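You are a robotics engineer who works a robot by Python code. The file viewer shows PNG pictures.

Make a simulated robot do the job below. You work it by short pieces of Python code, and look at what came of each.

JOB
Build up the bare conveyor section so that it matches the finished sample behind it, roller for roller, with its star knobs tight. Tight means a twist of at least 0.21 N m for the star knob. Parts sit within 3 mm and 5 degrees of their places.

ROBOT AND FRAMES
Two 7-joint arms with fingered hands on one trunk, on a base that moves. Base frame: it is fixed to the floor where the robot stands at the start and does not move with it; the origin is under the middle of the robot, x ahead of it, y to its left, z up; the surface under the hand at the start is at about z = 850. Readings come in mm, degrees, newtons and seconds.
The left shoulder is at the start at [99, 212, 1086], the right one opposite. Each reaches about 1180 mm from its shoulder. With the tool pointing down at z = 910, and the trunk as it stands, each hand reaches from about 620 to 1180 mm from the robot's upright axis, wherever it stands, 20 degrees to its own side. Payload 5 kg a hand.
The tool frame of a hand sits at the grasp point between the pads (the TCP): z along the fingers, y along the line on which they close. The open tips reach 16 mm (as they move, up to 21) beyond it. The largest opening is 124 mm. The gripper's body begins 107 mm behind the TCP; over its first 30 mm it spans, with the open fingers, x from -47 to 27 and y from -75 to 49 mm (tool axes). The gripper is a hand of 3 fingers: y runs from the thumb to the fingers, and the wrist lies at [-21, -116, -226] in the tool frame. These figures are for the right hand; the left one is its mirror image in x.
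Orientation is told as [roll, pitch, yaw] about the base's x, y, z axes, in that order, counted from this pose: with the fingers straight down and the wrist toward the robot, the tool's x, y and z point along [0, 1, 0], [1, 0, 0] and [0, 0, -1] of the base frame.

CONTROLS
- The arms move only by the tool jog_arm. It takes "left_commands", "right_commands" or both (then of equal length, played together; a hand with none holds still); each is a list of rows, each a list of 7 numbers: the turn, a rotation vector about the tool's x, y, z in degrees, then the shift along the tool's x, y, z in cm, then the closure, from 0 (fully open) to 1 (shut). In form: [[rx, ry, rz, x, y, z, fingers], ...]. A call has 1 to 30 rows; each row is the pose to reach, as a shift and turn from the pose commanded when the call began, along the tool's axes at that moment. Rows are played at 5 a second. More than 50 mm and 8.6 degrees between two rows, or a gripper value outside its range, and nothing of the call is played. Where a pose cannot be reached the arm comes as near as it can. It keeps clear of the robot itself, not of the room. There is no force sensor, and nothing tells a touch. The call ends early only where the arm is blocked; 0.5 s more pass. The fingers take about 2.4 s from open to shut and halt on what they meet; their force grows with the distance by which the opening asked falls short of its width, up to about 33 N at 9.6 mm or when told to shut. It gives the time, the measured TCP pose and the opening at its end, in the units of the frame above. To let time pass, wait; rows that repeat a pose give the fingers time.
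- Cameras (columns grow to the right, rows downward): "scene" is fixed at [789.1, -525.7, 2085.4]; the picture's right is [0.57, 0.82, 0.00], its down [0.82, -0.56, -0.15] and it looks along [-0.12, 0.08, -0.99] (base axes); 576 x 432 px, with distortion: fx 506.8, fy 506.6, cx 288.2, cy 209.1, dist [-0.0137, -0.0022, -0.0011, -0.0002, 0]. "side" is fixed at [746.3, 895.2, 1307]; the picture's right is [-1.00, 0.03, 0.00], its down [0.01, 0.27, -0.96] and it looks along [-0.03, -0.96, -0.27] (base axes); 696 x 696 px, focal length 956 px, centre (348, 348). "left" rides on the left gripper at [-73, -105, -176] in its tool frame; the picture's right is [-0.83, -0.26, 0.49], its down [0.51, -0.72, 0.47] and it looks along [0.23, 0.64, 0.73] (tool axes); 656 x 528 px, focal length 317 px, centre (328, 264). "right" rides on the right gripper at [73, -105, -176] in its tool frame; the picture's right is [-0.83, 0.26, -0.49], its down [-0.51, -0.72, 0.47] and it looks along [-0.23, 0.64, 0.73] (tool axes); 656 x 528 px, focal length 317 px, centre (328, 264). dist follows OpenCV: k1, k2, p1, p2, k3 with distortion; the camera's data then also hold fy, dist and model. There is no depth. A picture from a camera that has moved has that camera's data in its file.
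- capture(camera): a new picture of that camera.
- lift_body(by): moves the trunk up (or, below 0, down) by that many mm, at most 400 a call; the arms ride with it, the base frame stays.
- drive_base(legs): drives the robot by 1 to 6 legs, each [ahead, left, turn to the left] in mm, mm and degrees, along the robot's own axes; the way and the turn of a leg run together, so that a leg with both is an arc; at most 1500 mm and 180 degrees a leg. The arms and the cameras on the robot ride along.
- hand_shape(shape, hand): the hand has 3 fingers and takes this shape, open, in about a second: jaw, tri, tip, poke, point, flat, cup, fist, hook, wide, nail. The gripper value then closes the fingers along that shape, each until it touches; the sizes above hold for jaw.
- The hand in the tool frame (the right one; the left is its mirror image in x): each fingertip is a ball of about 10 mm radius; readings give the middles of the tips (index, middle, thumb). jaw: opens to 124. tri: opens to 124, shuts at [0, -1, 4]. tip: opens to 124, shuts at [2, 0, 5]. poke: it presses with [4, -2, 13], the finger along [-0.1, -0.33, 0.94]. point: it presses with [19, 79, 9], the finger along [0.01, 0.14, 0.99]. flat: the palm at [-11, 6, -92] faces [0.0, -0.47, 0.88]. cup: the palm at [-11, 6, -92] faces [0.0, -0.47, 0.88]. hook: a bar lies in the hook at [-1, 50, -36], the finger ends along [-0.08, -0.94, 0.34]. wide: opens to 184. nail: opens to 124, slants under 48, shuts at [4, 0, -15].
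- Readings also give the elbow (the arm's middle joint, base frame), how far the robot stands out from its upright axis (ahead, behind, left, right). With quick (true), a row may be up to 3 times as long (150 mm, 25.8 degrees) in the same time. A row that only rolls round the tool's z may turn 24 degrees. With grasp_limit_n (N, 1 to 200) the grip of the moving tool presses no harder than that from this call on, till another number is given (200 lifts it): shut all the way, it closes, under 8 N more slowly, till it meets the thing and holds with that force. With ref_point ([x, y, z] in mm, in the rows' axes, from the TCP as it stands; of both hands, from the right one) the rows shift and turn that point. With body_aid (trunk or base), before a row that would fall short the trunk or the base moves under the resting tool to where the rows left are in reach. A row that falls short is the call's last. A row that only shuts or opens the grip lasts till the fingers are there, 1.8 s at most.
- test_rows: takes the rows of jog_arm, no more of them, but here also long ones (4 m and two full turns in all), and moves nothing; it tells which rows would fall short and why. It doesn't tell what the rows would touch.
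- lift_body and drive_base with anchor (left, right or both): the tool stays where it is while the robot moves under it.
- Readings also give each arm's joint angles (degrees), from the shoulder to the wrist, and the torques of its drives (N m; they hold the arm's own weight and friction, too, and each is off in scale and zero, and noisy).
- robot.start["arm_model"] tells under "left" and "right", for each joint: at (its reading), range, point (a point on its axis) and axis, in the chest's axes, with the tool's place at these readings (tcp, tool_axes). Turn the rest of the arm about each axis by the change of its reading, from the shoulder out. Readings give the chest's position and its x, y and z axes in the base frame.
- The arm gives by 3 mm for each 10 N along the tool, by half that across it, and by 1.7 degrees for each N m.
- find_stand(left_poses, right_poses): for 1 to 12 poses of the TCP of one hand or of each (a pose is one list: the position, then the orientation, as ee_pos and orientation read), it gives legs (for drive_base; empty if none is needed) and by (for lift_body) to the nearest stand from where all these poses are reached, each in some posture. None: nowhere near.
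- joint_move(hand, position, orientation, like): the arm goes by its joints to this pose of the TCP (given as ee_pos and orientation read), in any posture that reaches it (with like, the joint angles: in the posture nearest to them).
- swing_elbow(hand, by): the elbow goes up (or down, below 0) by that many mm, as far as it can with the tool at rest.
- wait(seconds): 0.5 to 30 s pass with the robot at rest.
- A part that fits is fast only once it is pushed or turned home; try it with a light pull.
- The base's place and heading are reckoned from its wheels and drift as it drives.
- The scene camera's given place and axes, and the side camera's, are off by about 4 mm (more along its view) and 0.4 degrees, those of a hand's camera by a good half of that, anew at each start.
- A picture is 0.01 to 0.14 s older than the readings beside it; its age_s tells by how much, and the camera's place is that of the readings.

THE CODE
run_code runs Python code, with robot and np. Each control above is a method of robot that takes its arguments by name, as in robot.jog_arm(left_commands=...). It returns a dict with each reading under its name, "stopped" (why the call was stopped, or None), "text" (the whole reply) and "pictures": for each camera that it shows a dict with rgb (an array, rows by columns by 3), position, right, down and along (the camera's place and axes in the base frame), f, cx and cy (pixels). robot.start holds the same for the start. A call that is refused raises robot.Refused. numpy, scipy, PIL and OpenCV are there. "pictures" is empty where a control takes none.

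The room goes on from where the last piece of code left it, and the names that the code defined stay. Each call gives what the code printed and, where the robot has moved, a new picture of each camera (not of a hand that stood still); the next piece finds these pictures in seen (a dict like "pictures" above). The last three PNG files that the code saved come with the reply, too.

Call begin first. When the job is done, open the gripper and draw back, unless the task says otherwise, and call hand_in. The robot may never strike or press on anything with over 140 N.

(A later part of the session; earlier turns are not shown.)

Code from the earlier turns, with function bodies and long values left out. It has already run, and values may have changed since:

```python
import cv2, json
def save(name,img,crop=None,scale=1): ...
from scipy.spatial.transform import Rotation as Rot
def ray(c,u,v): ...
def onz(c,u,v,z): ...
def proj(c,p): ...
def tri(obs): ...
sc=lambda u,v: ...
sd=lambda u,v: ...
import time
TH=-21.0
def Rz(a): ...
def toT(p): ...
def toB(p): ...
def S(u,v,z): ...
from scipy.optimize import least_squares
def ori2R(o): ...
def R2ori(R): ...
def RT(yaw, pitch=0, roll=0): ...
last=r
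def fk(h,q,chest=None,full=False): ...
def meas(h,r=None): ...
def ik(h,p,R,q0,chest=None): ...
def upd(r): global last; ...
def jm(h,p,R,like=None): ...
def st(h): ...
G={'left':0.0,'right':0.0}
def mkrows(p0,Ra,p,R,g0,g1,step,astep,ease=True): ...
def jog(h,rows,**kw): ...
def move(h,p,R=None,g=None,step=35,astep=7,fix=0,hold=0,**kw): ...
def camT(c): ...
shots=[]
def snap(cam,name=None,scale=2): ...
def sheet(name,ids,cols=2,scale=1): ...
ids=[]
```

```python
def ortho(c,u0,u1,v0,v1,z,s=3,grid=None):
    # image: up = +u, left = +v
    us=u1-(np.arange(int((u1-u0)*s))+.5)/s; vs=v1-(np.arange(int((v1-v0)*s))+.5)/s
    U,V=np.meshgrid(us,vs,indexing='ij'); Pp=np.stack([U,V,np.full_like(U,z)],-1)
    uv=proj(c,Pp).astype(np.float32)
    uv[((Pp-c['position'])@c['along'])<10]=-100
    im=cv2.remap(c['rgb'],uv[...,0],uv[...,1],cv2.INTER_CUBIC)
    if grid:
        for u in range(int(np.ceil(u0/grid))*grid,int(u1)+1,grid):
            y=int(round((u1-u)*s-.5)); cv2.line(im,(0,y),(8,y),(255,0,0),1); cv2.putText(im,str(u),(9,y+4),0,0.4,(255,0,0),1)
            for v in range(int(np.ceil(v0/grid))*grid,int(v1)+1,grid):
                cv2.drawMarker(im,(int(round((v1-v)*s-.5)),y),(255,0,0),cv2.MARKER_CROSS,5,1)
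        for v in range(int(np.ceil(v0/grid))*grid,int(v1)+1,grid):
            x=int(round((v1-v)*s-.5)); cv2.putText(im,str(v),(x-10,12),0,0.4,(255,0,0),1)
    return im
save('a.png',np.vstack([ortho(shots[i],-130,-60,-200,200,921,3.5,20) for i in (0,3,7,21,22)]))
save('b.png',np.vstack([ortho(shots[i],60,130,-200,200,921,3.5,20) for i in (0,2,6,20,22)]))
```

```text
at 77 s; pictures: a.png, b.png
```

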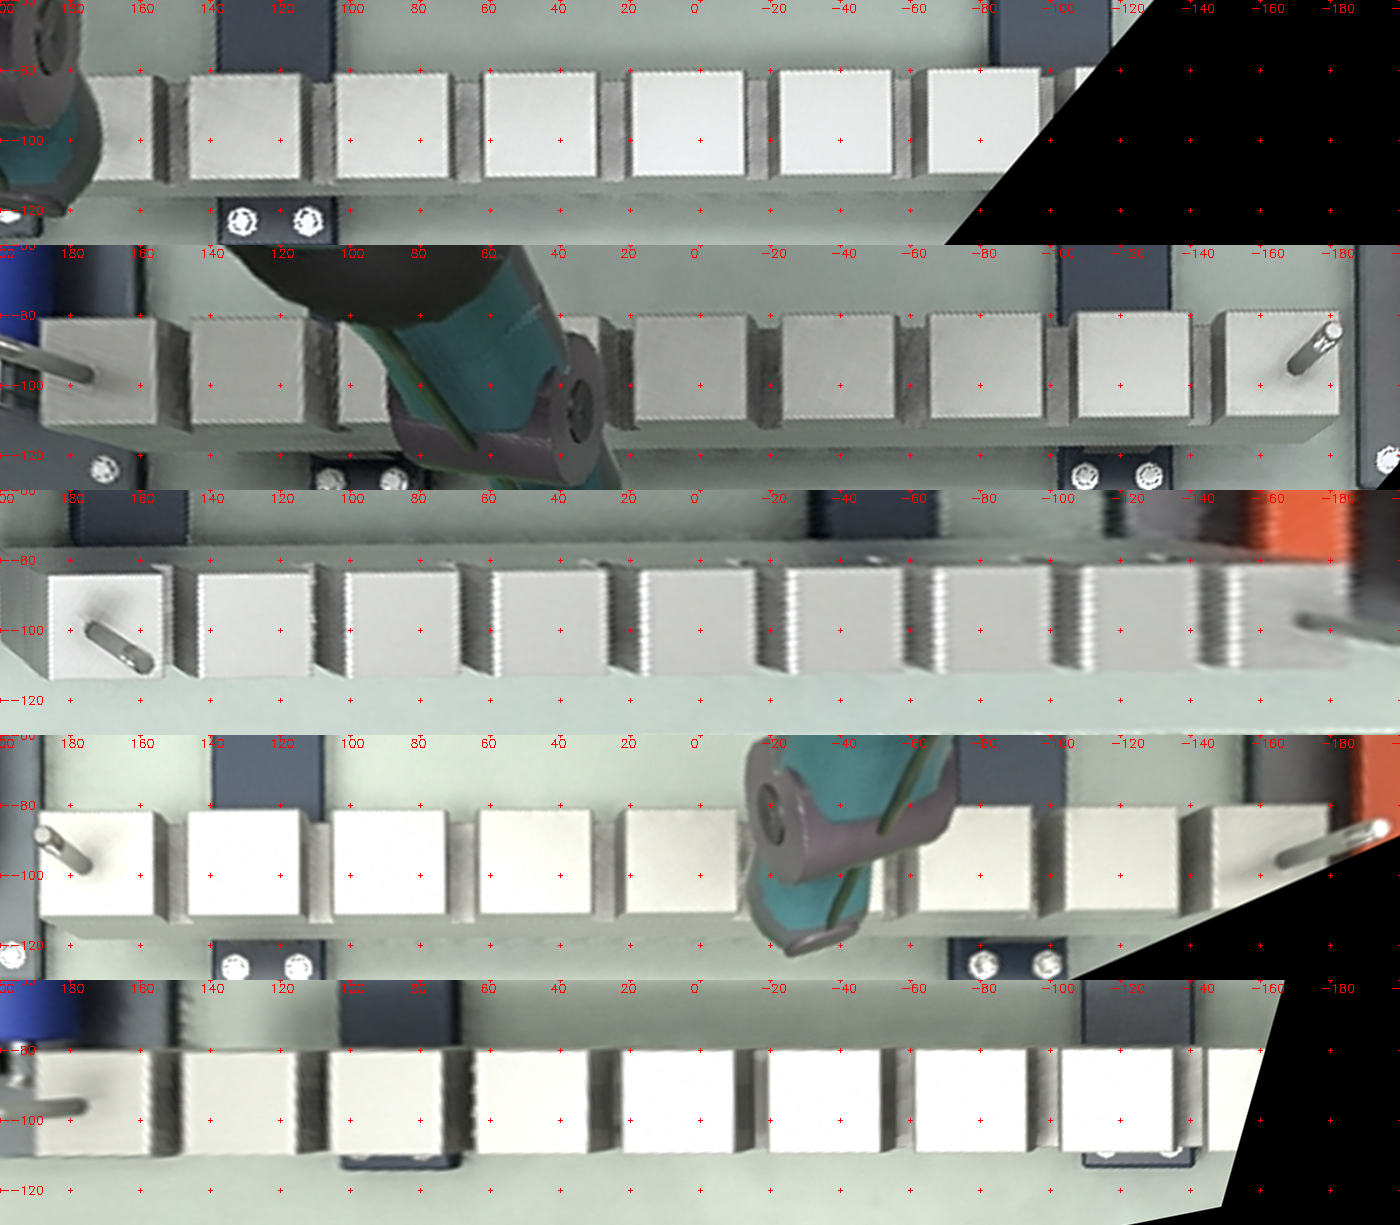

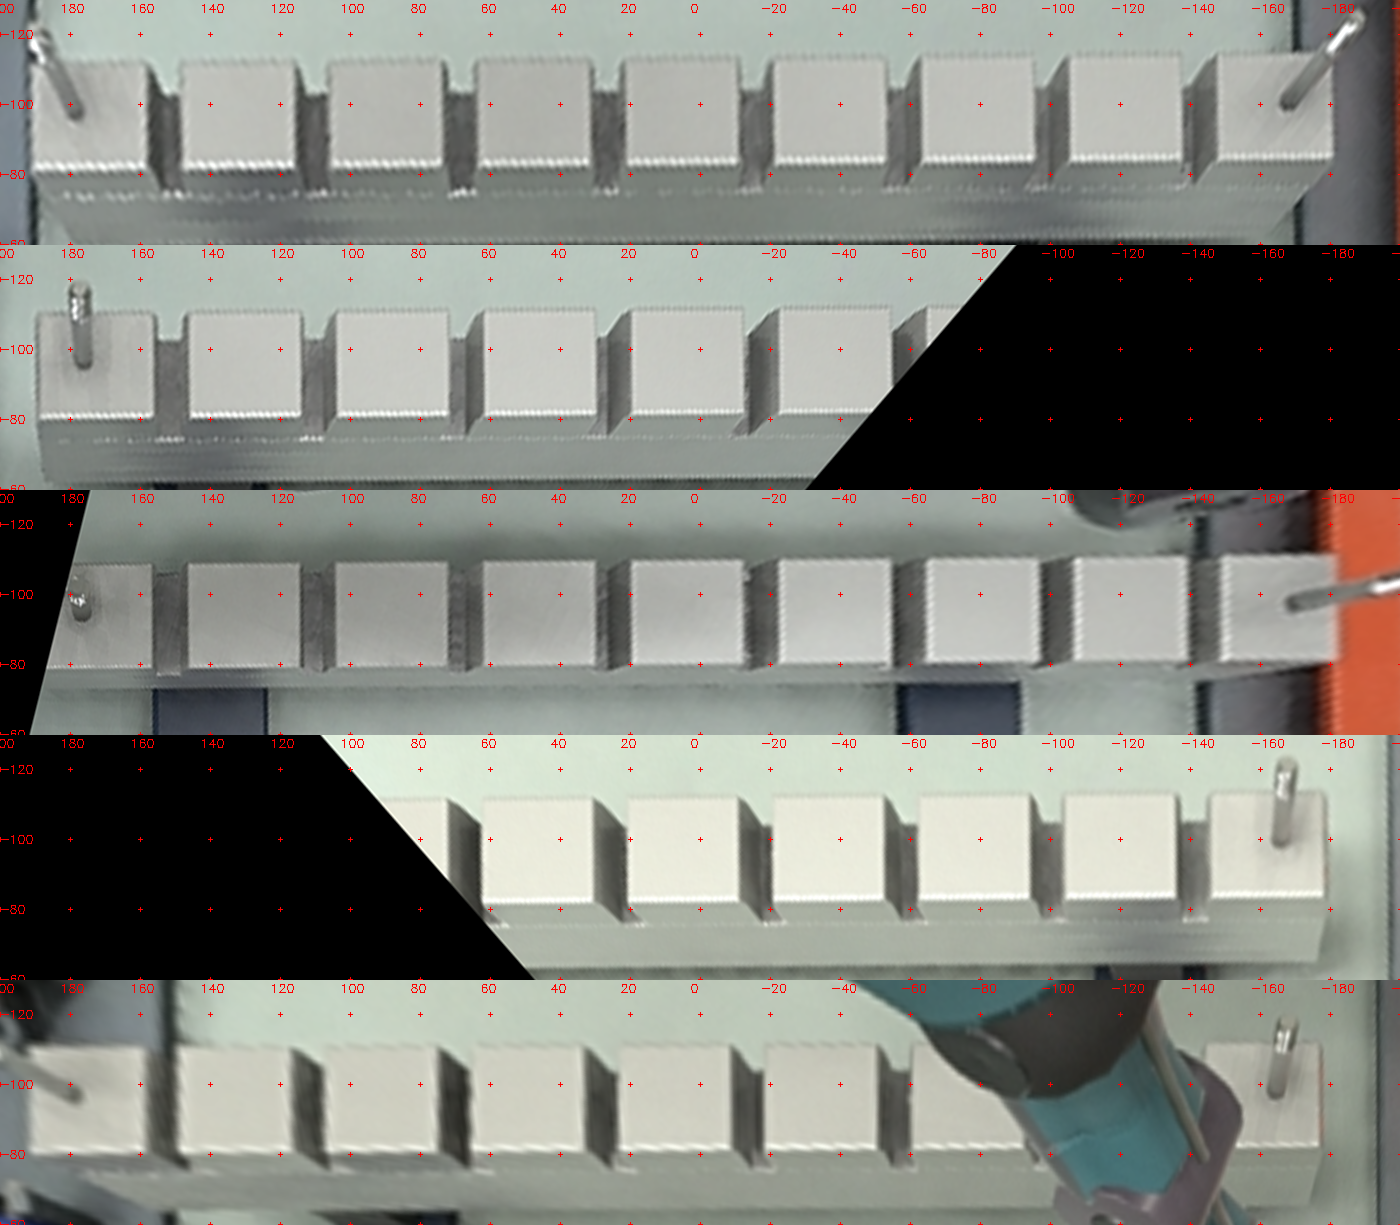

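```python
ids=[]
for p,y,pt,rl in [((-20,-150,1060),20,25,0),((-40,-130,1050),10,-25,0),((-20,-150,1060),30,0,25),((0,-110,1060),30,0,-25)]:
    r=move('right',p,RT(y,pt,rl)); st('right'); print(toT(last['right_elbow']))
    if r.get('stopped'): break
    upd(robot.wait(seconds=0.5)); ids.append(snap('right'))
r=move('right',(-100,-450,1120),RT(10)); st('right')
for p,y,pt,rl in [((-20,150,1060),-20,25,0),((-40,130,1050),-10,-25,0),((-20,150,1060),-30,0,-25),((0,110,1060),-30,0,25)]:
    r=move('left',p,RT(y,pt,rl)); st('left'); print(toT(last['left_elbow']))
    if r.get('stopped'): break
    upd(robot.wait(seconds=0.5)); ids.append(snap('left'))
r=move('left',(0,300,1060),RT(-60)); st('left')
sheet('a.png',ids[:4]); sheet('b.png',ids[4:])
```

```text
right p [ -19.3 -149.2 1060.3] rpy [-0.1 24.7 20.2] gap 123.6 q [-33. 140.  55.  92. 108. -64.  24.]
[-358.4 -443.2 1414.1]
right p [ -41.8 -130.6 1051.5] rpy [ -0.1 -24.7   9.8] gap 123.6 q [-35. 122.  54. 127.  26. -51.  91.]
[-449.2 -550.7 1341.9]
right p [ -20.3 -152.3 1061.2] rpy [25.   0.  29.9] gap 123.6 q [-38. 124.  58.  97. 127. -39.   1.]
[-429.2 -540.9 1340.9]
right p [   1.  -109.5 1060.2] rpy [-24.7  -0.1  29.9] gap 123.6 q [-29. 140.  52. 112.  61. -53.  47.]
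[-372.9 -442.5 1431.2]
right p [ -96.6 -448.8 1121.2] rpy [ 0.   0.1 10.3] gap 123.6 q [-13.  98.  48. 107.  90. -60.  15.]
left p [ -20.5  148.6 1060.4] rpy [ -0.1  24.6 -20.2] gap 123.8 q [126.  36. -91.  91.  89. -83.  35.]
[-306.2  515.5 1287.3]
left p [ -39.7  130.5 1050.8] rpy [  0.  -24.7  -9.8] gap 123.8 q [118.  50. -93. 126.  28. -68.  80.]
[-373.9  603.5 1228.3]
left p [ -19.7  149.7 1061. ] rpy [-25.2  -0.1 -30.3] gap 123.8 q [118.  51. -88. 100. 101. -50.  23.]
[-381.   615.6 1236. ]
left p [  -0.8  109.  1060.1] rpy [ 25.1  -0.2 -29.7] gap 123.8 q [ 133.   35. -104.  109.   56.  -71.   45.]
[-309.3  505.6 1332.6]
left p [  -0.6  299.4 1060.3] rpy [  0.    0.1 -60. ] gap 123.8 q [126.  57. -94.  93. 111. -59. -28.]
at 105 s; pictures: scene, right, left, side, a.png, b.png
```

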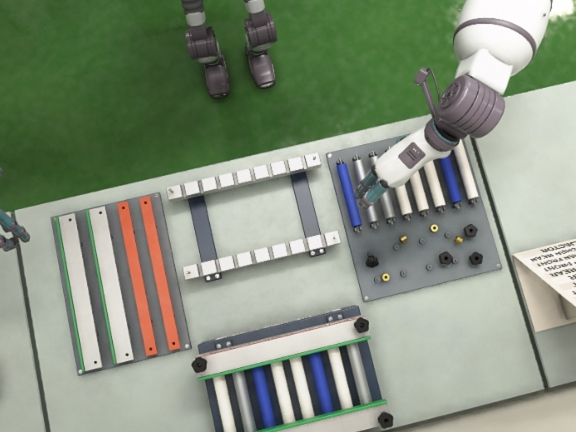

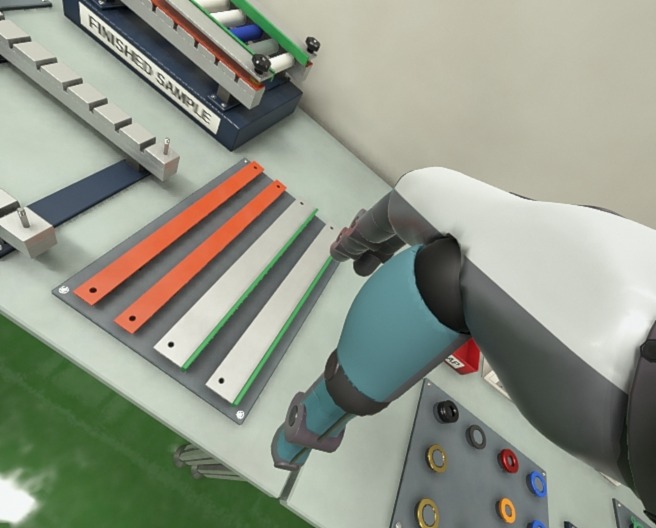

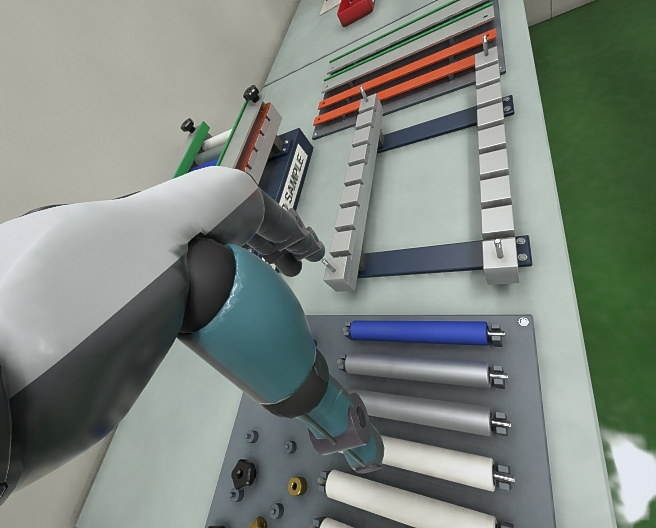

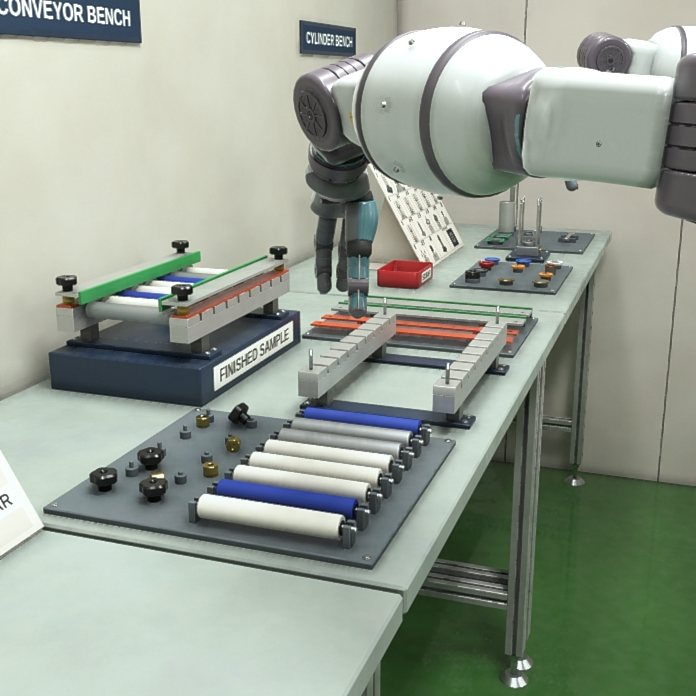

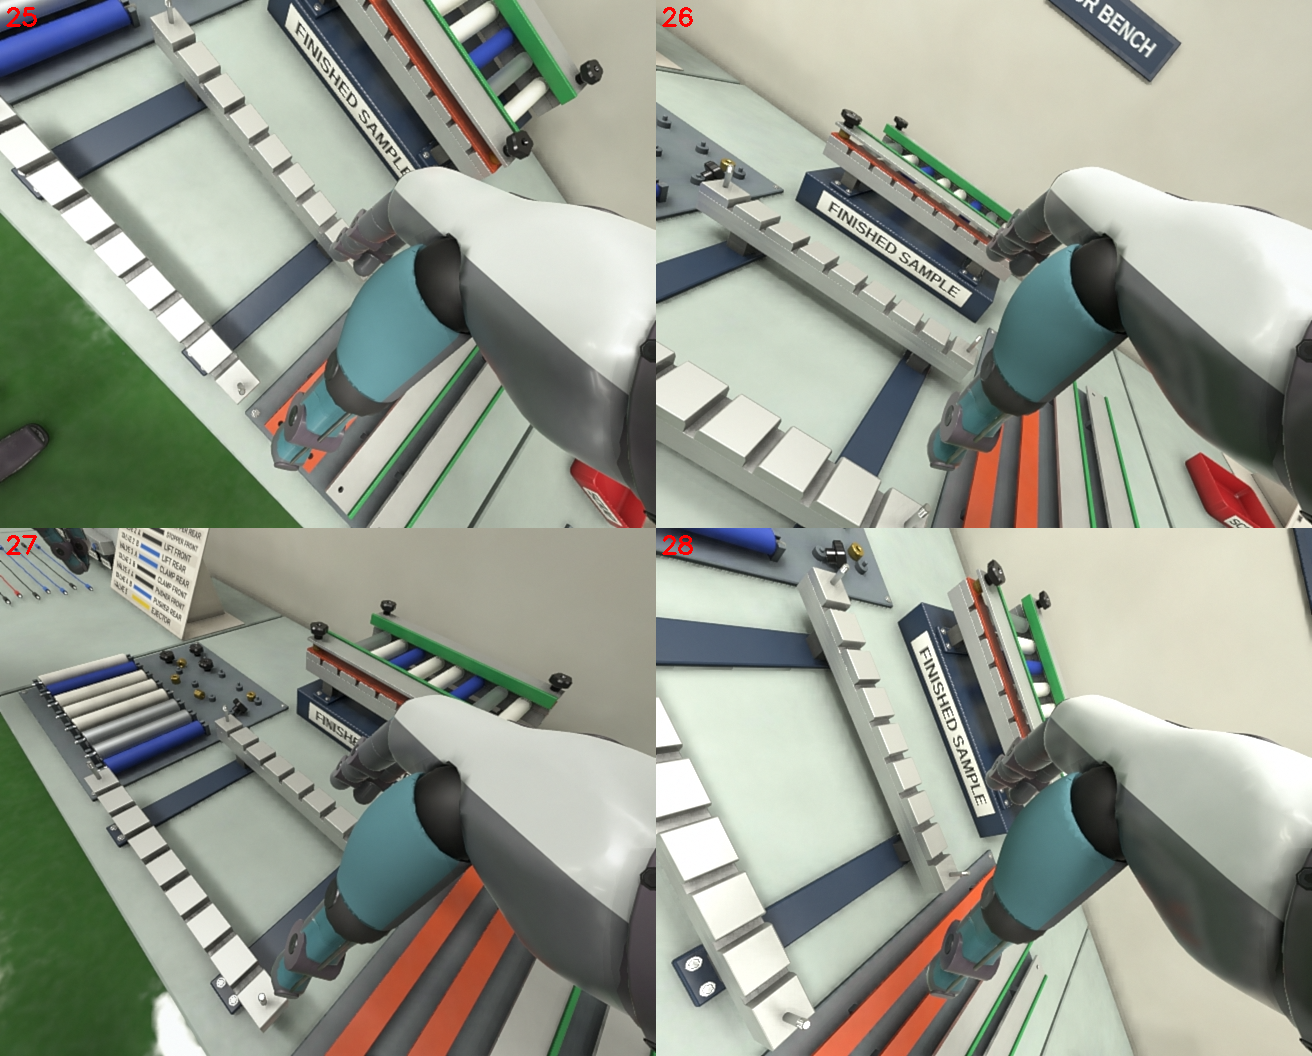

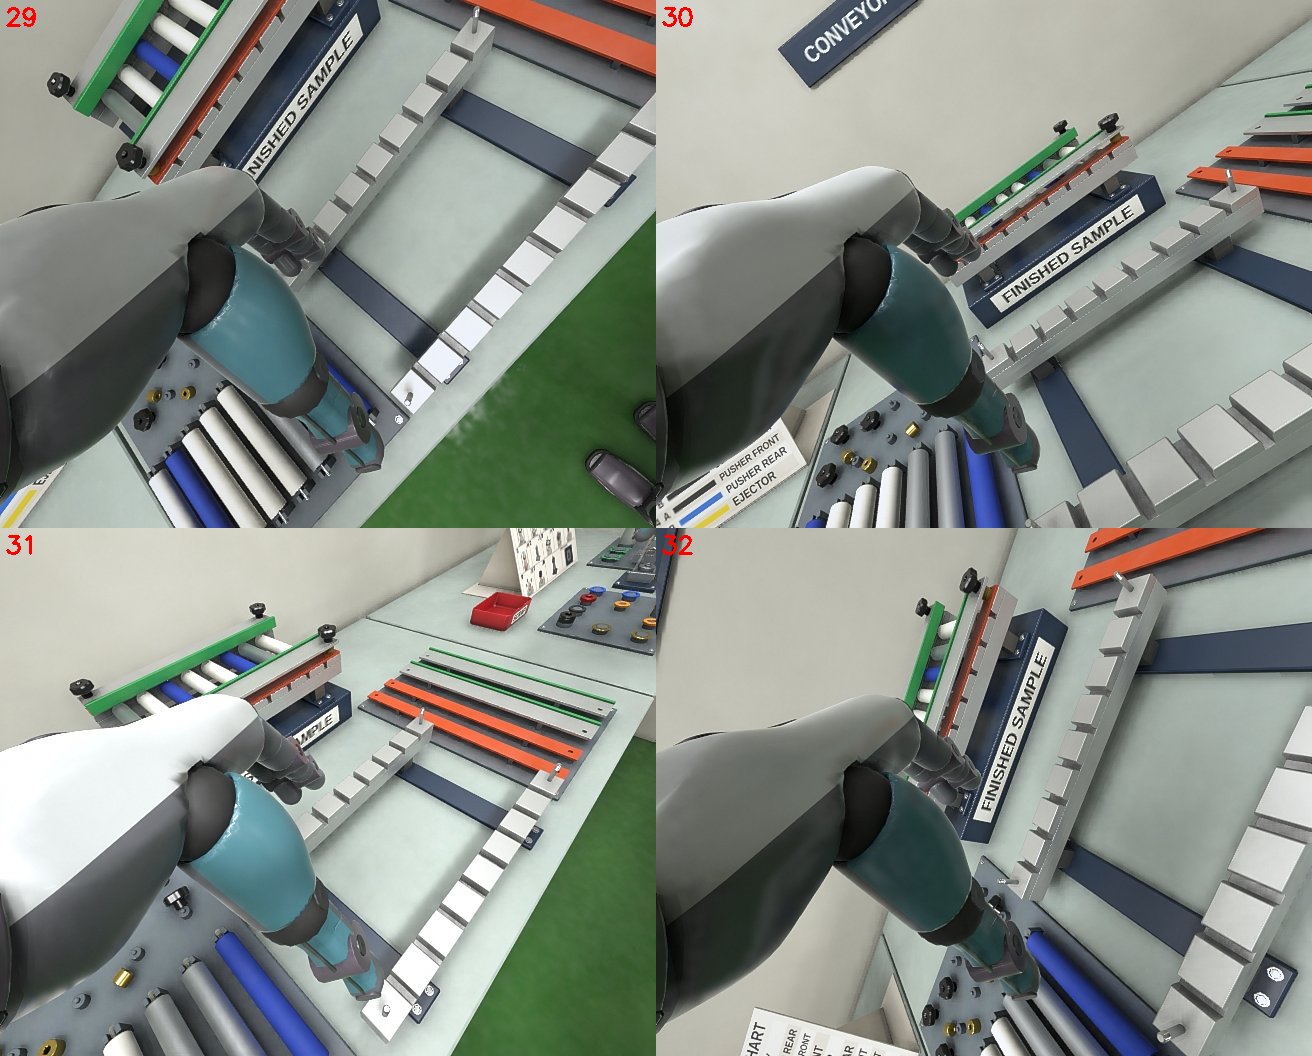

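```python
from scipy.ndimage import map_coordinates, gaussian_filter1d
poly=np.array([(0,207),(100,196),(215,158),(258,166),(275,190),(309,202),(333,243),(330,268),(305,283),(323,342),(340,369),(370,397),(393,455),(384,481),(349,481),(337,463),(304,455),(296,427),(258,417),(211,370),(177,352),(125,434),(0,520)],np.int32)
HM={'left':np.zeros((528,656),np.uint8)}; cv2.fillPoly(HM['left'],[poly],1); HM['right']=HM['left'][:,::-1].copy()
HE={'left':np.zeros(7),'right':np.zeros(7)}
def corr(c,he=None,d=None):
    he=HE[c['cam']] if he is None else he
    Rc=np.array([c['right'],c['down'],c['along']]).T
    u,_,vt=np.linalg.svd(Rc); Rc=u@vt
    pos=c['position']+Rc@he[:3]; Rc=Rc@Rot.from_rotvec(he[3:6],degrees=True).as_matrix()
    if d is not None:
        dR=Rot.from_rotvec(d[3:6],degrees=True).as_matrix(); t=c['pose'][0] if 'pose' in c else pos
        pos=t+dR@(pos-t)+d[:3]; Rc=dR@Rc
    o=dict(c); o['position']=pos; o['right'],o['down'],o['along']=Rc.T; o['f']=c['f']*(1+he[6]/100)
    if 'fy' in c: o['fy']=c['fy']*(1+he[6]/100)
    return o
samp=np.array([(r,k,side,t) for r in(-1,1) for k in range(-4,5) for side in range(4) for t in(-.6,0,.6) if not(abs(k)==4 and ((side==2 and k==4) or (side==3 and k==-4)))])
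def model(m):
    u0,v0,yaw,z,pitch,hw,ru,rw=m; r,k,s,t=samp.T
    U=r*ru+np.where(s==0,rw,np.where(s==1,-rw,t*rw)); V=k*pitch+np.where(s==2,hw,np.where(s==3,-hw,t*hw))
    N=np.stack([(s==0)*1.-(s==1),(s==2)*1.-(s==3),0*s],-1)
    Rr=Rz(yaw); return np.stack([U,V,0*U],-1)@Rr.T+[u0,v0,z],N@Rr.T
def edges(c,Pm,N,w,signed=True,mask=True,chan=None,thr=4):
    T=np.cross(N,[0,0,1.]) if N.shape[1]==3 else None
    uv=proj(c,Pm); tt=proj(c,Pm+T*.5)-uv; tt/=np.linalg.norm(tt,axis=1,keepdims=True)
    n=np.stack([tt[:,1],-tt[:,0]],-1); nn=proj(c,Pm+N*.5)-uv; sg=np.sign((n*nn).sum(1)); n*=sg[:,None]; sc_=np.abs((n*nn).sum(1))*2
    H,W=c['rgb'].shape[:2]
    ok=(uv[:,0]>8)&(uv[:,0]<W-8)&(uv[:,1]>8)&(uv[:,1]<H-8)&((Pm-c['position'])@c['along']>30)
    if mask and c['cam'] in HM: ok&=HM[c['cam']][np.clip(uv[:,1],0,H-1).astype(int),np.clip(uv[:,0],0,W-1).astype(int)]==0
    g=c['rgb'].astype(float).mean(2) if chan is None else chan
    ss=np.arange(-w-2,w+2.01,.25)
    prof=0
    for a in(-2,-1,0,1,2):
        q=uv[:,None]+ss[None,:,None]*n[:,None]+a*tt[:,None]
        prof=prof+map_coordinates(g,[q[...,1],q[...,0]],order=1,mode='nearest')/5
    d=-gaussian_filter1d(prof,2.5,axis=1,order=1)*4
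    if not signed: d=np.abs(d)
    d2=d[:,8:-8]; j=d2.argmax(1); ii=np.arange(len(j)); pk=d2[ii,j]
    ok&=(j>0)&(j<d2.shape[1]-1)&(pk>thr)
    a,b,c_=d[ii,j+7],d[ii,j+8],d[ii,j+9]; off=ss[j+8]+.25*.5*(a-c_)/np.minimum(a-2*b+c_,-1e-6)
    return ok,uv+off[:,None]*n,n,sc_
use=[i for i in range(33) if i not in(8,12,13,18)]
m=np.array([0,3.5,0.25,921,42,16.2,96,15.]); D={i:np.zeros(6) for i in use}
def solve(w,free=True):
    global m
    Pm,N=model(m); obs={}
    for i in use:
        c=corr(shots[i],d=D[i]); ok,q,n,s_=edges(c,Pm,N,w); ok&=s_>0.55
        obs[i]=(np.where(ok)[0],q[ok],n[ok])
    def unpack(x): return x[:8],{'left':x[8:15],'right':x[15:22]},{i:x[22+6*j:28+6*j] for j,i in enumerate(use)}
    def f(x,parts=False):
        m_,he,d=unpack(x); Pm,_=model(m_); out=[]
        for i in use:
            idx,q,n=obs[i]; c=corr(shots[i],he[shots[i]['cam']],d[i])
            e=((proj(c,Pm[idx])-q)*n).sum(1)/0.35
            out.append(np.sign(e)*np.sqrt(np.log1p(e*e))*0.5)
        if parts: return out
        pr=[he[h]/[2.5,2.5,2.5,.3,.3,.3,.02] for h in he]+[d[i]/[.3,.3,.3,.06,.06,.06] for i in use]
        return np.concatenate(out+pr)
    x=np.r_[m,HE['left'],HE['right'],np.concatenate([D[i] for i in use])]
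    s=least_squares(f,x,max_nfev=8,x_scale='jac')
    m,he,d=unpack(s.x); HE.update(he); D.update(d)
    return sum(len(o[0]) for o in obs.values()),s.cost
np.set_printoptions(precision=2)
t0=time.time()
for w in(5,3,2,1.5):
    print(solve(w),m,HE,time.time()-t0)
for i in use: print(i,shots[i]['cam'],D[i])
```

```text
(2996, np.float64(251.9940797455801)) [ -1.45   4.44   0.37 919.55  41.98  15.96  95.74  14.71] {'left': array([ 1.41,  2.14,  1.59,  0.03, -0.02,  0.09, -0.  ]), 'right': array([ 0.63,  2.72, -1.56,  0.02, -0.18,  0.03,  0.  ])} 13.695441246032715
(3072, np.float64(237.14150147426292)) [ -1.43   4.4    0.38 919.51  41.98  15.95  95.73  14.71] {'left': array([ 1.45,  2.11,  1.62,  0.03, -0.02,  0.09, -0.  ]), 'right': array([ 0.68,  2.71, -1.7 ,  0.01, -0.18,  0.02,  0.  ])} 28.249433517456055
(3064, np.float64(229.27791707254252)) [ -1.44   4.39   0.38 919.51  41.98  15.95  95.73  14.71] {'left': array([ 1.46,  2.1 ,  1.61,  0.02, -0.02,  0.08, -0.  ]), 'right': array([ 0.71,  2.76, -1.73,  0.02, -0.19,  0.02,  0.  ])} 43.049436807632446
(3051, np.float64(221.77237858728736)) [ -1.44   4.37   0.38 919.5   41.99  15.95  95.74  14.71] {'left': array([ 1.47,  2.09,  1.59,  0.02, -0.02,  0.08, -0.  ]), 'right': array([ 0.76,  2.79, -1.76,  0.02, -0.19,  0.02,  0.  ])} 58.1712532043457
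0 left [-0.39 -0.36 -0.33 -0.02  0.08 -0.05]
1 left [ 0.49  0.53 -0.16  0.08 -0.    0.08]
2 left [-0.17  0.31  0.1   0.01  0.01  0.02]
3 left [-0.57  0.74 -0.26  0.07  0.06  0.02]
4 left [ 0.53 -0.07  0.12  0.02 -0.05 -0.01]
5 left [ 0.29  0.75  0.03  0.07 -0.02 -0.01]
6 left [-0.51 -0.25 -0.21 -0.01  0.06  0.04]
7 left [-0.04  0.33 -0.1   0.02  0.01 -0.02]
9 left [-0.58 -0.18  0.23 -0.04  0.06 -0.09]
10 left [ 0.2   0.11  0.07 -0.02 -0.02  0.05]
11 left [-0.26  0.25 -0.27  0.04 -0.01 -0.04]
14 left [-0.02  0.01 -0.03  0.01  0.   -0.  ]
15 left [ 0.01  0.    0.   -0.   -0.    0.  ]
16 left [ 0.32 -0.45 -0.16 -0.03 -0.02 -0.02]
17 right [-0.04 -0.   -0.04 -0.01  0.01  0.01]
19 right [0.3  0.41 0.09 0.03 0.   0.  ]
20 right [-0.27 -0.16 -0.07 -0.01  0.02 -0.01]
21 right [ 1.03  0.13  0.25  0.04 -0.1  -0.01]
22 right [-0.83  0.22 -0.12  0.    0.05  0.06]
23 right [-0.24 -0.05 -0.16 -0.03  0.01  0.03]
24 right [ 0.51  0.19  0.47  0.11 -0.03 -0.11]
25 right [-0.29 -0.96 -0.15 -0.11  0.02  0.05]
26 right [ 0.24 -0.63 -0.15 -0.09  0.   -0.  ]
27 right [ 0.02  0.37 -0.06  0.02  0.01 -0.02]
28 right [-1.01 -0.32  0.3   0.    0.05  0.  ]
29 left [ 0.33 -0.62  0.78 -0.15 -0.05 -0.  ]
30 left [-0.19 -0.39  0.29 -0.05 -0.02 -0.03]
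31 left [ 0.36  0.31 -0.13  0.03 -0.02  0.06]
32 left [ 0.81 -0.23 -0.34  0.02 -0.03  0.03]
at 105 s; pictures: none, as the robot has not moved
```

```python
def rebase(c):
    Rr=Rz(m[2]); t=np.array([m[0],m[1],0])
    c['position']=Rr.T@(c['position']-t)
    for k in('right','down','along'): c[k]=Rr.T@c[k]
    if 'pose' in c: c['pose']=(Rr.T@(c['pose'][0]-t),Rr.T@c['pose'][1])
for c in shots: rebase(c)
for i in D: D[i]=np.r_[Rz(m[2]).T@D[i][:3],Rz(m[2]).T@D[i][3:]]
O=toB([m[0],m[1],0]); TH=TH+m[2]; m[:3]=0; print(O,TH)
HE['scene']=np.zeros(7); HE['side']=np.zeros(7)
def C(i): return corr(shots[i],d=D.get(i))
save('a.png',np.vstack([ortho(C(i),-125,115,200,560,876,2.4,20) for i in (10,14)]))
save('b.png',np.vstack([ortho(C(i),-125,115,200,560,876,2.4,20) for i in (9,15)]))
```

```text
[ 610.82 -498.1     0.  ] -20.61692151815178
at 105 s; pictures: a.png, b.png
```

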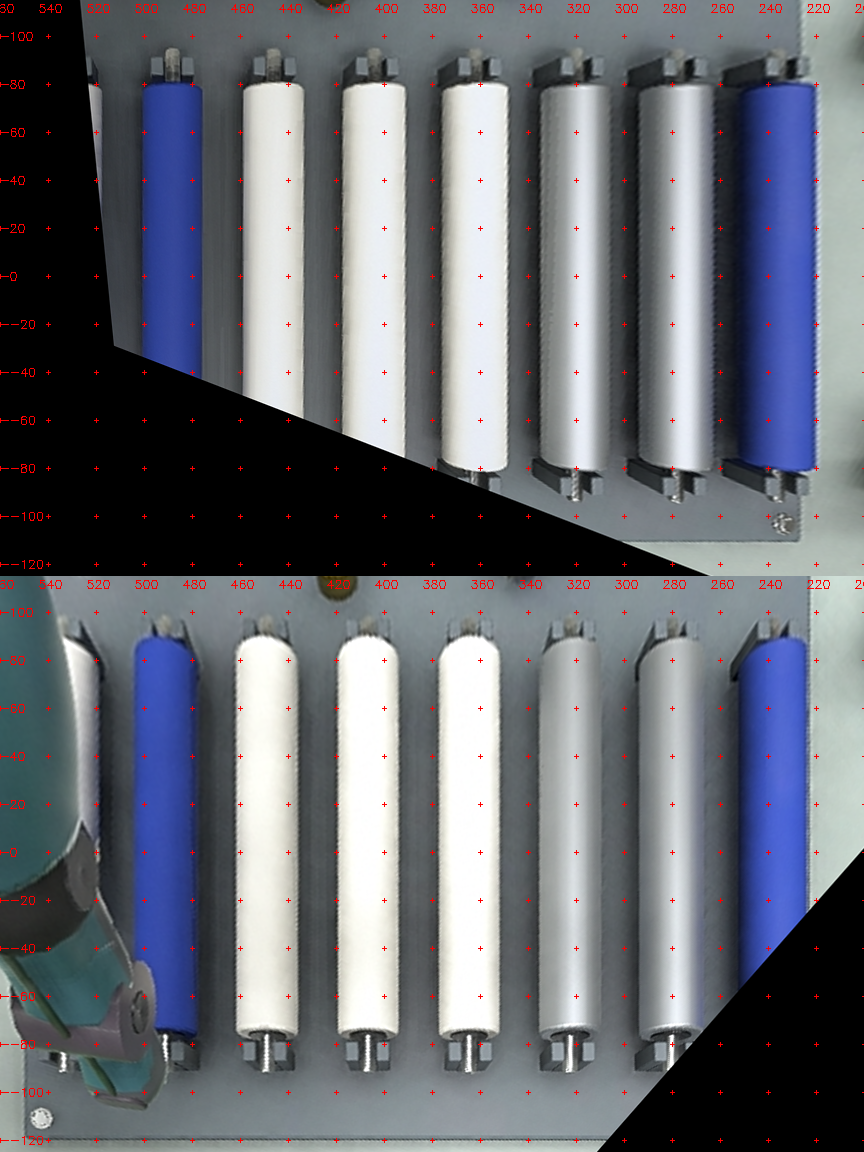

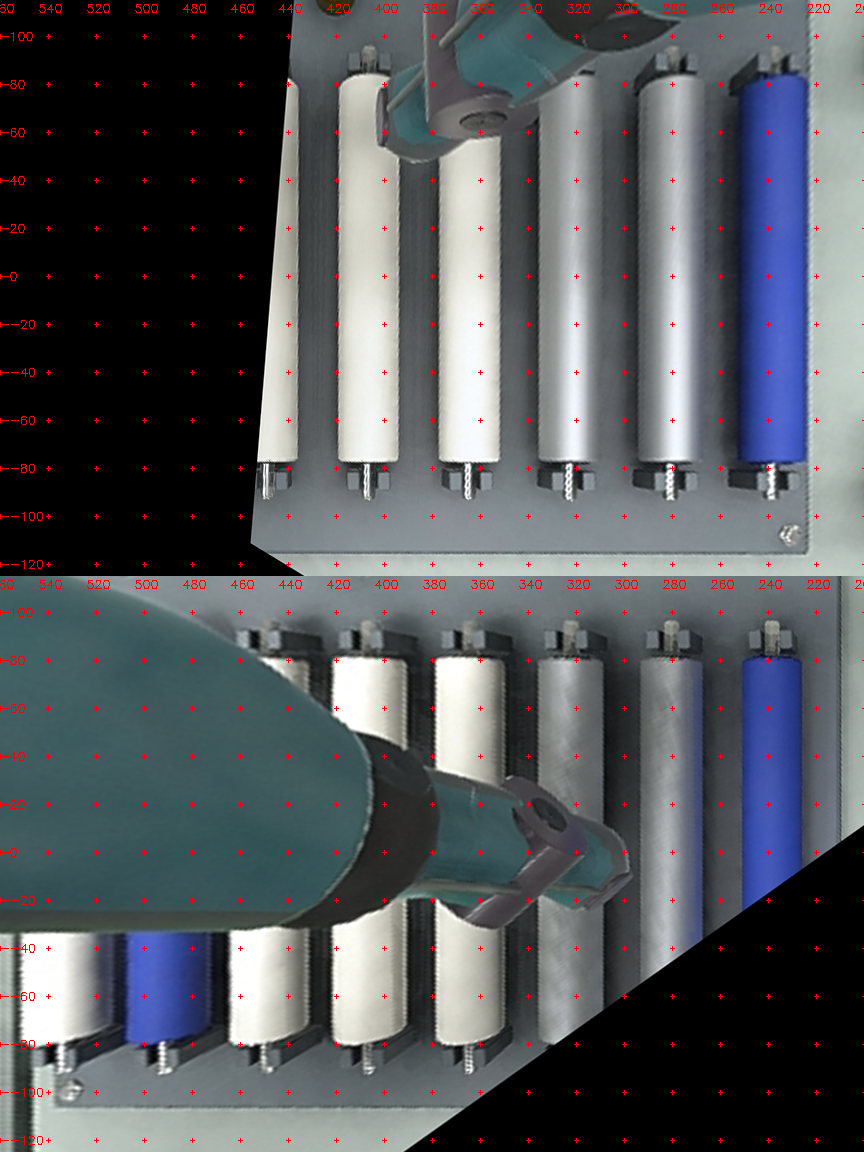

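```python
np.set_printoptions(precision=1)
r=move('left',(-120,500,1150),RT(0)); r=move('left',(-130,720,1130),RT(20.6)); st('left')
def sidecrop(p,half=130,scale=3):
    i=snap('side'); c=C(i); u,v=proj(c,p).astype(int)
    u=int(np.clip(u,half,696-half)); v=int(np.clip(v,half,696-half))
    return cv2.resize(c['rgb'][v-half:v+half,u-half:u+half],None,fx=scale,fy=scale,interpolation=cv2.INTER_CUBIC)
def grip(h,g,n=2,**kw):
    return jog(h,[[0,0,0,0,0,0,g]]*n,**kw)
def shape(h,s):
    r=upd(robot.hand_shape(shape=s,hand=h)); G[h]=0.0; return r
ims=[];ims2=[]
for s_,gs in(('jaw',(0.76,0.88)),('tri',(0.76,)),('tip',(0.88,)),('nail',(0.76,0.88))):
    shape('left',s_)
    for g in gs:
        grip('left',g,3); print(s_,g,last['left_finger_gap'],last['left_fingertips'])
        ims.append(sidecrop(meas('left')[0]+[0,0,45],110,2)); i=snap('left'); ims2.append(cv2.resize(shots[i]['rgb'][200:420,220:440],None,fx=2,fy=2,interpolation=cv2.INTER_CUBIC))
save('a.png',np.vstack([np.hstack(ims[:3]),np.hstack(ims[3:])]))
save('b.png',np.vstack([np.hstack(ims2[:3]),np.hstack(ims2[3:])]))
```

```text
left p [-131.7  718.7 1132.1] rpy [ 0.2  0.  20.5] gap 123.8 q [134.  90. -91. 101.  74. -73.  32.]
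jaw 0.76 26.7 [[-7.6, 24.4, 4.9], [14.8, 24.8, 5.4], [1.0, -25.1, 4.1]]
jaw 0.88 12.6 [[-8.0, 16.4, 4.7], [15.0, 17.3, 5.0], [-0.2, -15.6, 3.1]]
tri 0.76 30.3 [[-13.2, 22.7, 4.2], [12.3, 22.5, 3.6], [-0.6, -23.1, 3.0]]
tip 0.88 16.0 [[-2.6, 17.8, 5.7], [13.0, -3.8, -56.4], [0.3, -17.8, 2.4]]
nail 0.76 30.1 [[-4.3, 24.9, -15.7], [13.5, -4.4, -57.3], [-2.3, -25.5, -17.3]]
nail 0.88 15.4 [[-4.6, 17.9, -15.8], [12.8, -4.1, -55.6], [-3.6, -18.4, -15.4]]
at 127 s; pictures: scene, left, side, a.png, b.png
```

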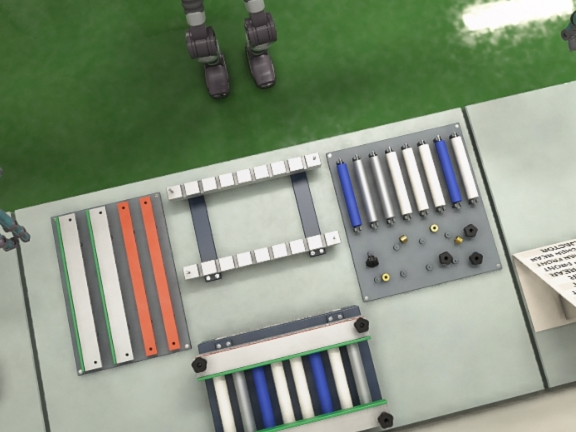

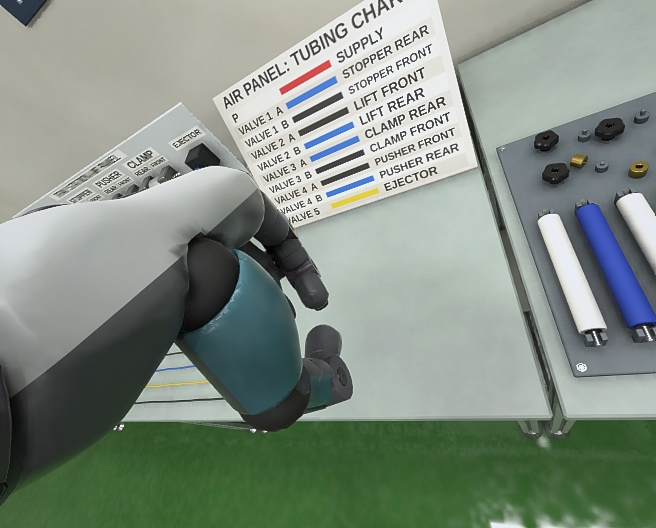

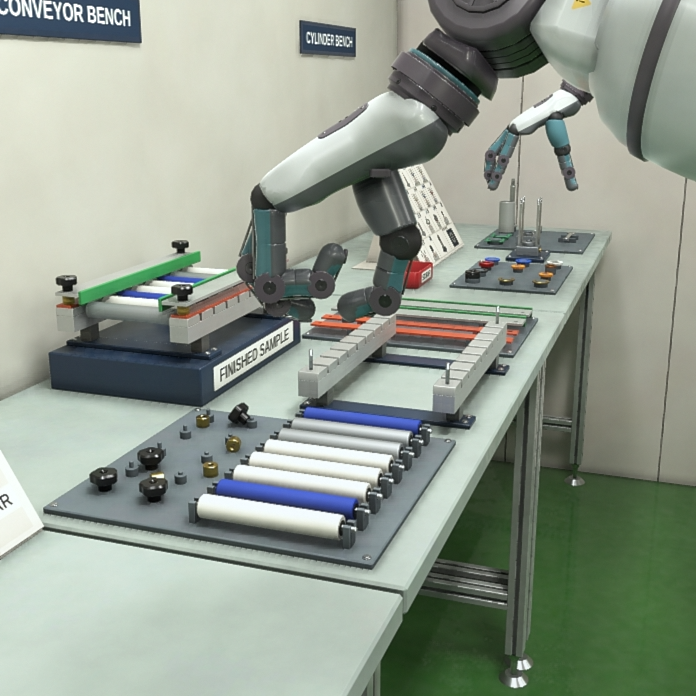

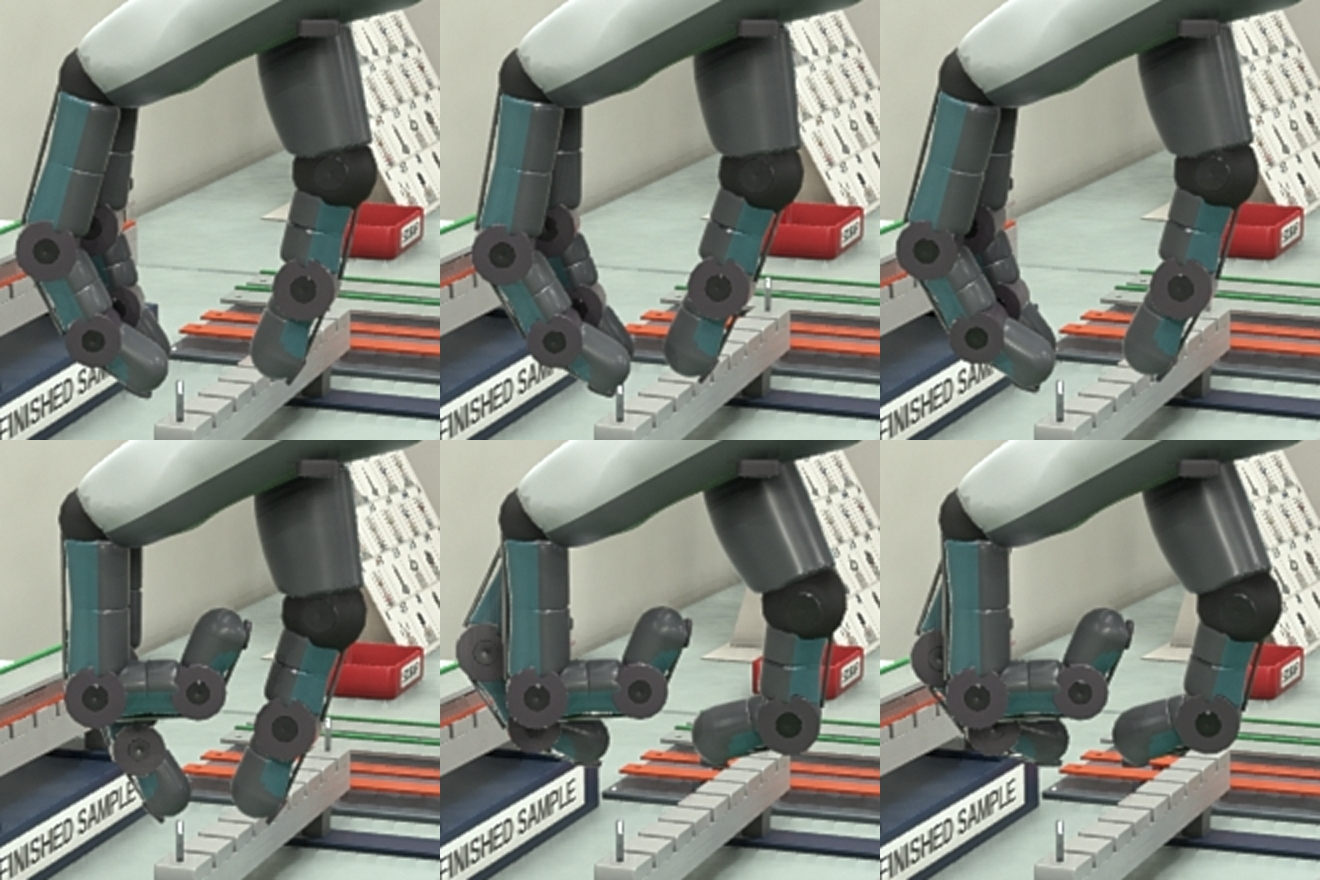

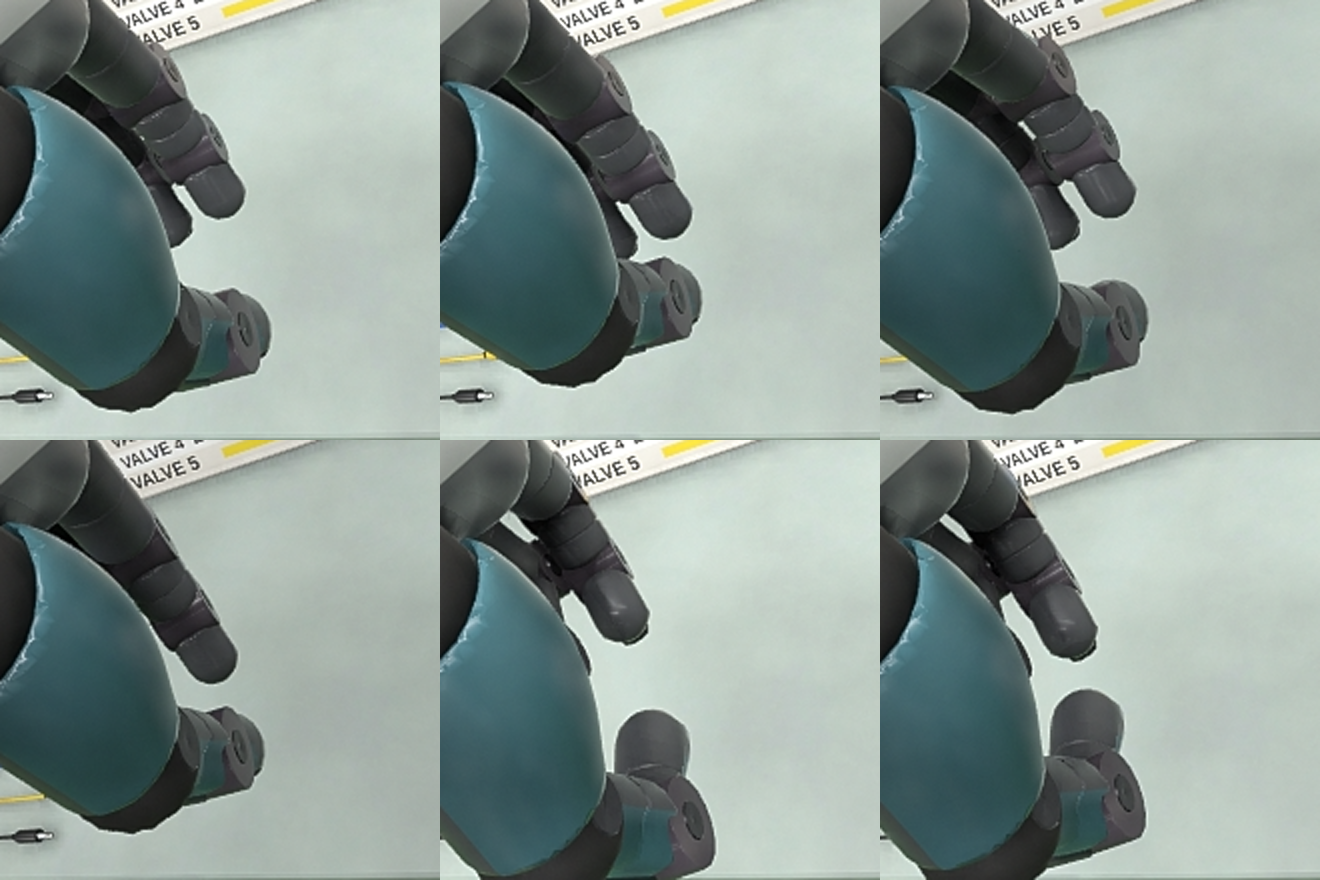

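```python
shape('left','jaw')
def sil(c,v,z,rad,us,yaw=0):
    out=[];Ns=[]
    for u in us:
        vv=v-np.radians(yaw)*(-u)
        d=np.array([c['position'][1]-vv,c['position'][2]-z]); L=np.linalg.norm(d); a=np.arctan2(d[1],d[0]); b=np.arccos(rad/L)
        for s_ in(1,-1):
            n=np.array([np.cos(a+s_*b),np.sin(a+s_*b)]); out.append([u,vv+rad*n[0],z+rad*n[1]]); Ns.append([0,np.sign(n[0]),0])
    return np.array(out),np.array(Ns,float)
us=np.arange(-65,70,10.)
x=np.array([238.5,877,12.3,42,0.]); ids=[1,2,7,9,10,11,14,15,21,29,30,31]
def rmodel(c,x,ks):
    a=[sil(c,x[0]+x[3]*k,x[1],x[2],us,x[4]) for k in ks]; return np.vstack([b[0] for b in a]),np.vstack([b[1] for b in a])
ks=[0,3,4,5,6,7]
for w in(4,2.5,2):
    obs={}
    for i in ids:
        c=C(i); Pm,N=rmodel(c,x,ks); im=c['rgb'].astype(float)
        ch=np.maximum(im.min(2),2.2*(im[...,2]-im[...,1])+70)
        ok,q,n,s_=edges(c,Pm,N,w,chan=ch,thr=15); obs[i]=(np.where(ok)[0],q[ok],n[ok])
    def f(x,parts=False):
        o=[((proj(C(i),rmodel(C(i),x,ks)[0][obs[i][0]])-obs[i][1])*obs[i][2]).sum(1) for i in ids]
        return o if parts else np.concatenate(o)
    x=least_squares(f,x,loss='cauchy',f_scale=.7).x; print(np.round(x,2))
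for i,e in zip(ids,f(x,True)):
    sg=rmodel(C(i),x,ks)[1][obs[i][0],1]
    if len(e): print(i,len(e),round(np.median(e[sg>0]),2),round(np.median(e[sg<0]),2))
RX=x.copy()
```

```text
[237.9 875.6  12.3  42.1  -0.1]
[237.9 875.1  12.4  42.1  -0.1]
[238.  875.   12.4  42.1  -0.1]
1 58 -0.79 0.6
2 109 0.09 -0.32
7 28 0.88 -0.16
9 90 0.02 -0.07
numpy/_core/fromnumeric.py:3860: RuntimeWarning: Mean of empty slice.
  return _methods._mean(a, axis=axis, dtype=dtype,
numpy/_core/_methods.py:144: RuntimeWarning: invalid value encountered in scalar divide
  ret = ret.dtype.type(ret / rcount)
10 14 nan -0.55
11 17 1.68 -0.61
14 128 -0.38 0.18
15 45 -0.09 -0.07
21 51 -0.53 0.2
29 82 0.77 -1.16
30 25 -0.11 0.38
31 27 0.49 0.08
at 128 s; pictures: scene, left, side
```

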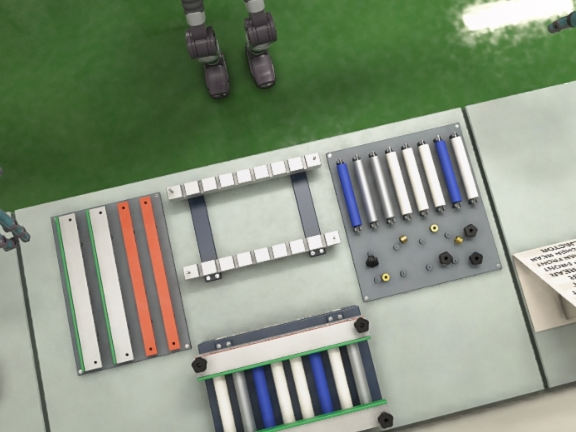

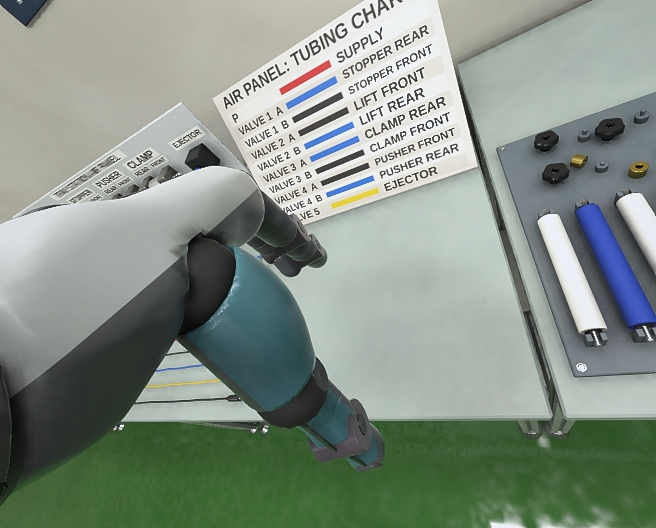

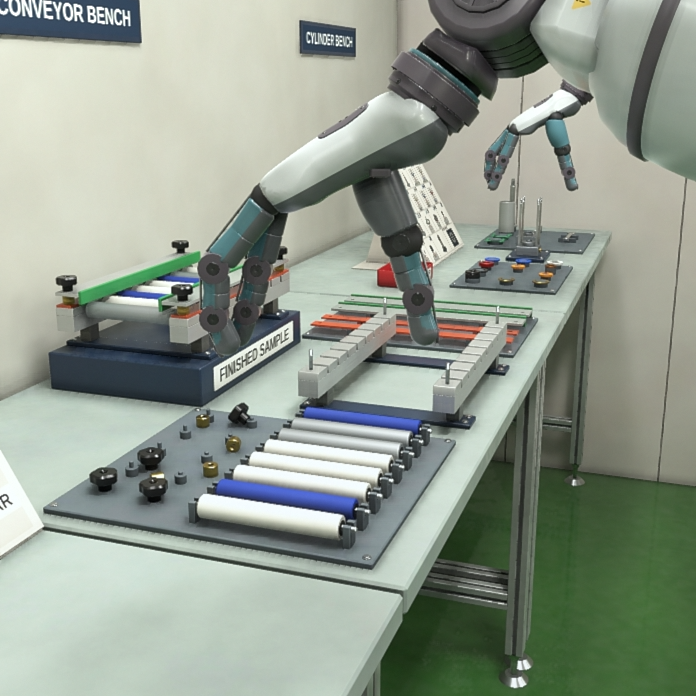

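```python
def vis(i,p,marg=15):
    c=C(i); u,v=proj(c,p); H,W=c['rgb'].shape[:2]
    if (np.asarray(p)-c['position'])@c['along']<30 or not(marg<u<W-marg and marg<v<H-marg): return False
    return c['cam'] not in HM or HM[c['cam']][int(v),int(u)]==0
def patches(p,ids=None,half=15,s=8,n=6,grid=10):
    p=np.array(p,float)
    if ids is None:
        ids=[i for i in range(len(shots)) if i!=8 and shots[i]['cam'] in HM and vis(i,p)]
        ids=sorted(ids,key=lambda i:np.linalg.norm(C(i)['position']-p))[:n]
    ims=[]
    for i in ids:
        im=ortho(C(i),p[0]-half,p[0]+half,p[1]-half,p[1]+half,p[2],s); h_=int(half*s)
        cv2.drawMarker(im,(h_,h_),(255,0,0),cv2.MARKER_CROSS,int(4*s),1)
        d=C(i)['position']-p
        cv2.putText(im,f'{i} {d[0]/d[2]:.1f},{d[1]/d[2]:.1f}',(3,14),0,0.5,(255,255,0),1); ims.append(im)
    while len(ims)<n: ims.append(np.zeros_like(ims[0]))
    return np.hstack(ims)
save('a.png',np.vstack([patches(p,half=14) for p in[(-104,232,856),(258,232,856),(-91,238,875),(95,238,875),(-91,364,875),(95,406,875)]]))
```

```text
at 128 s; pictures: a.png
```

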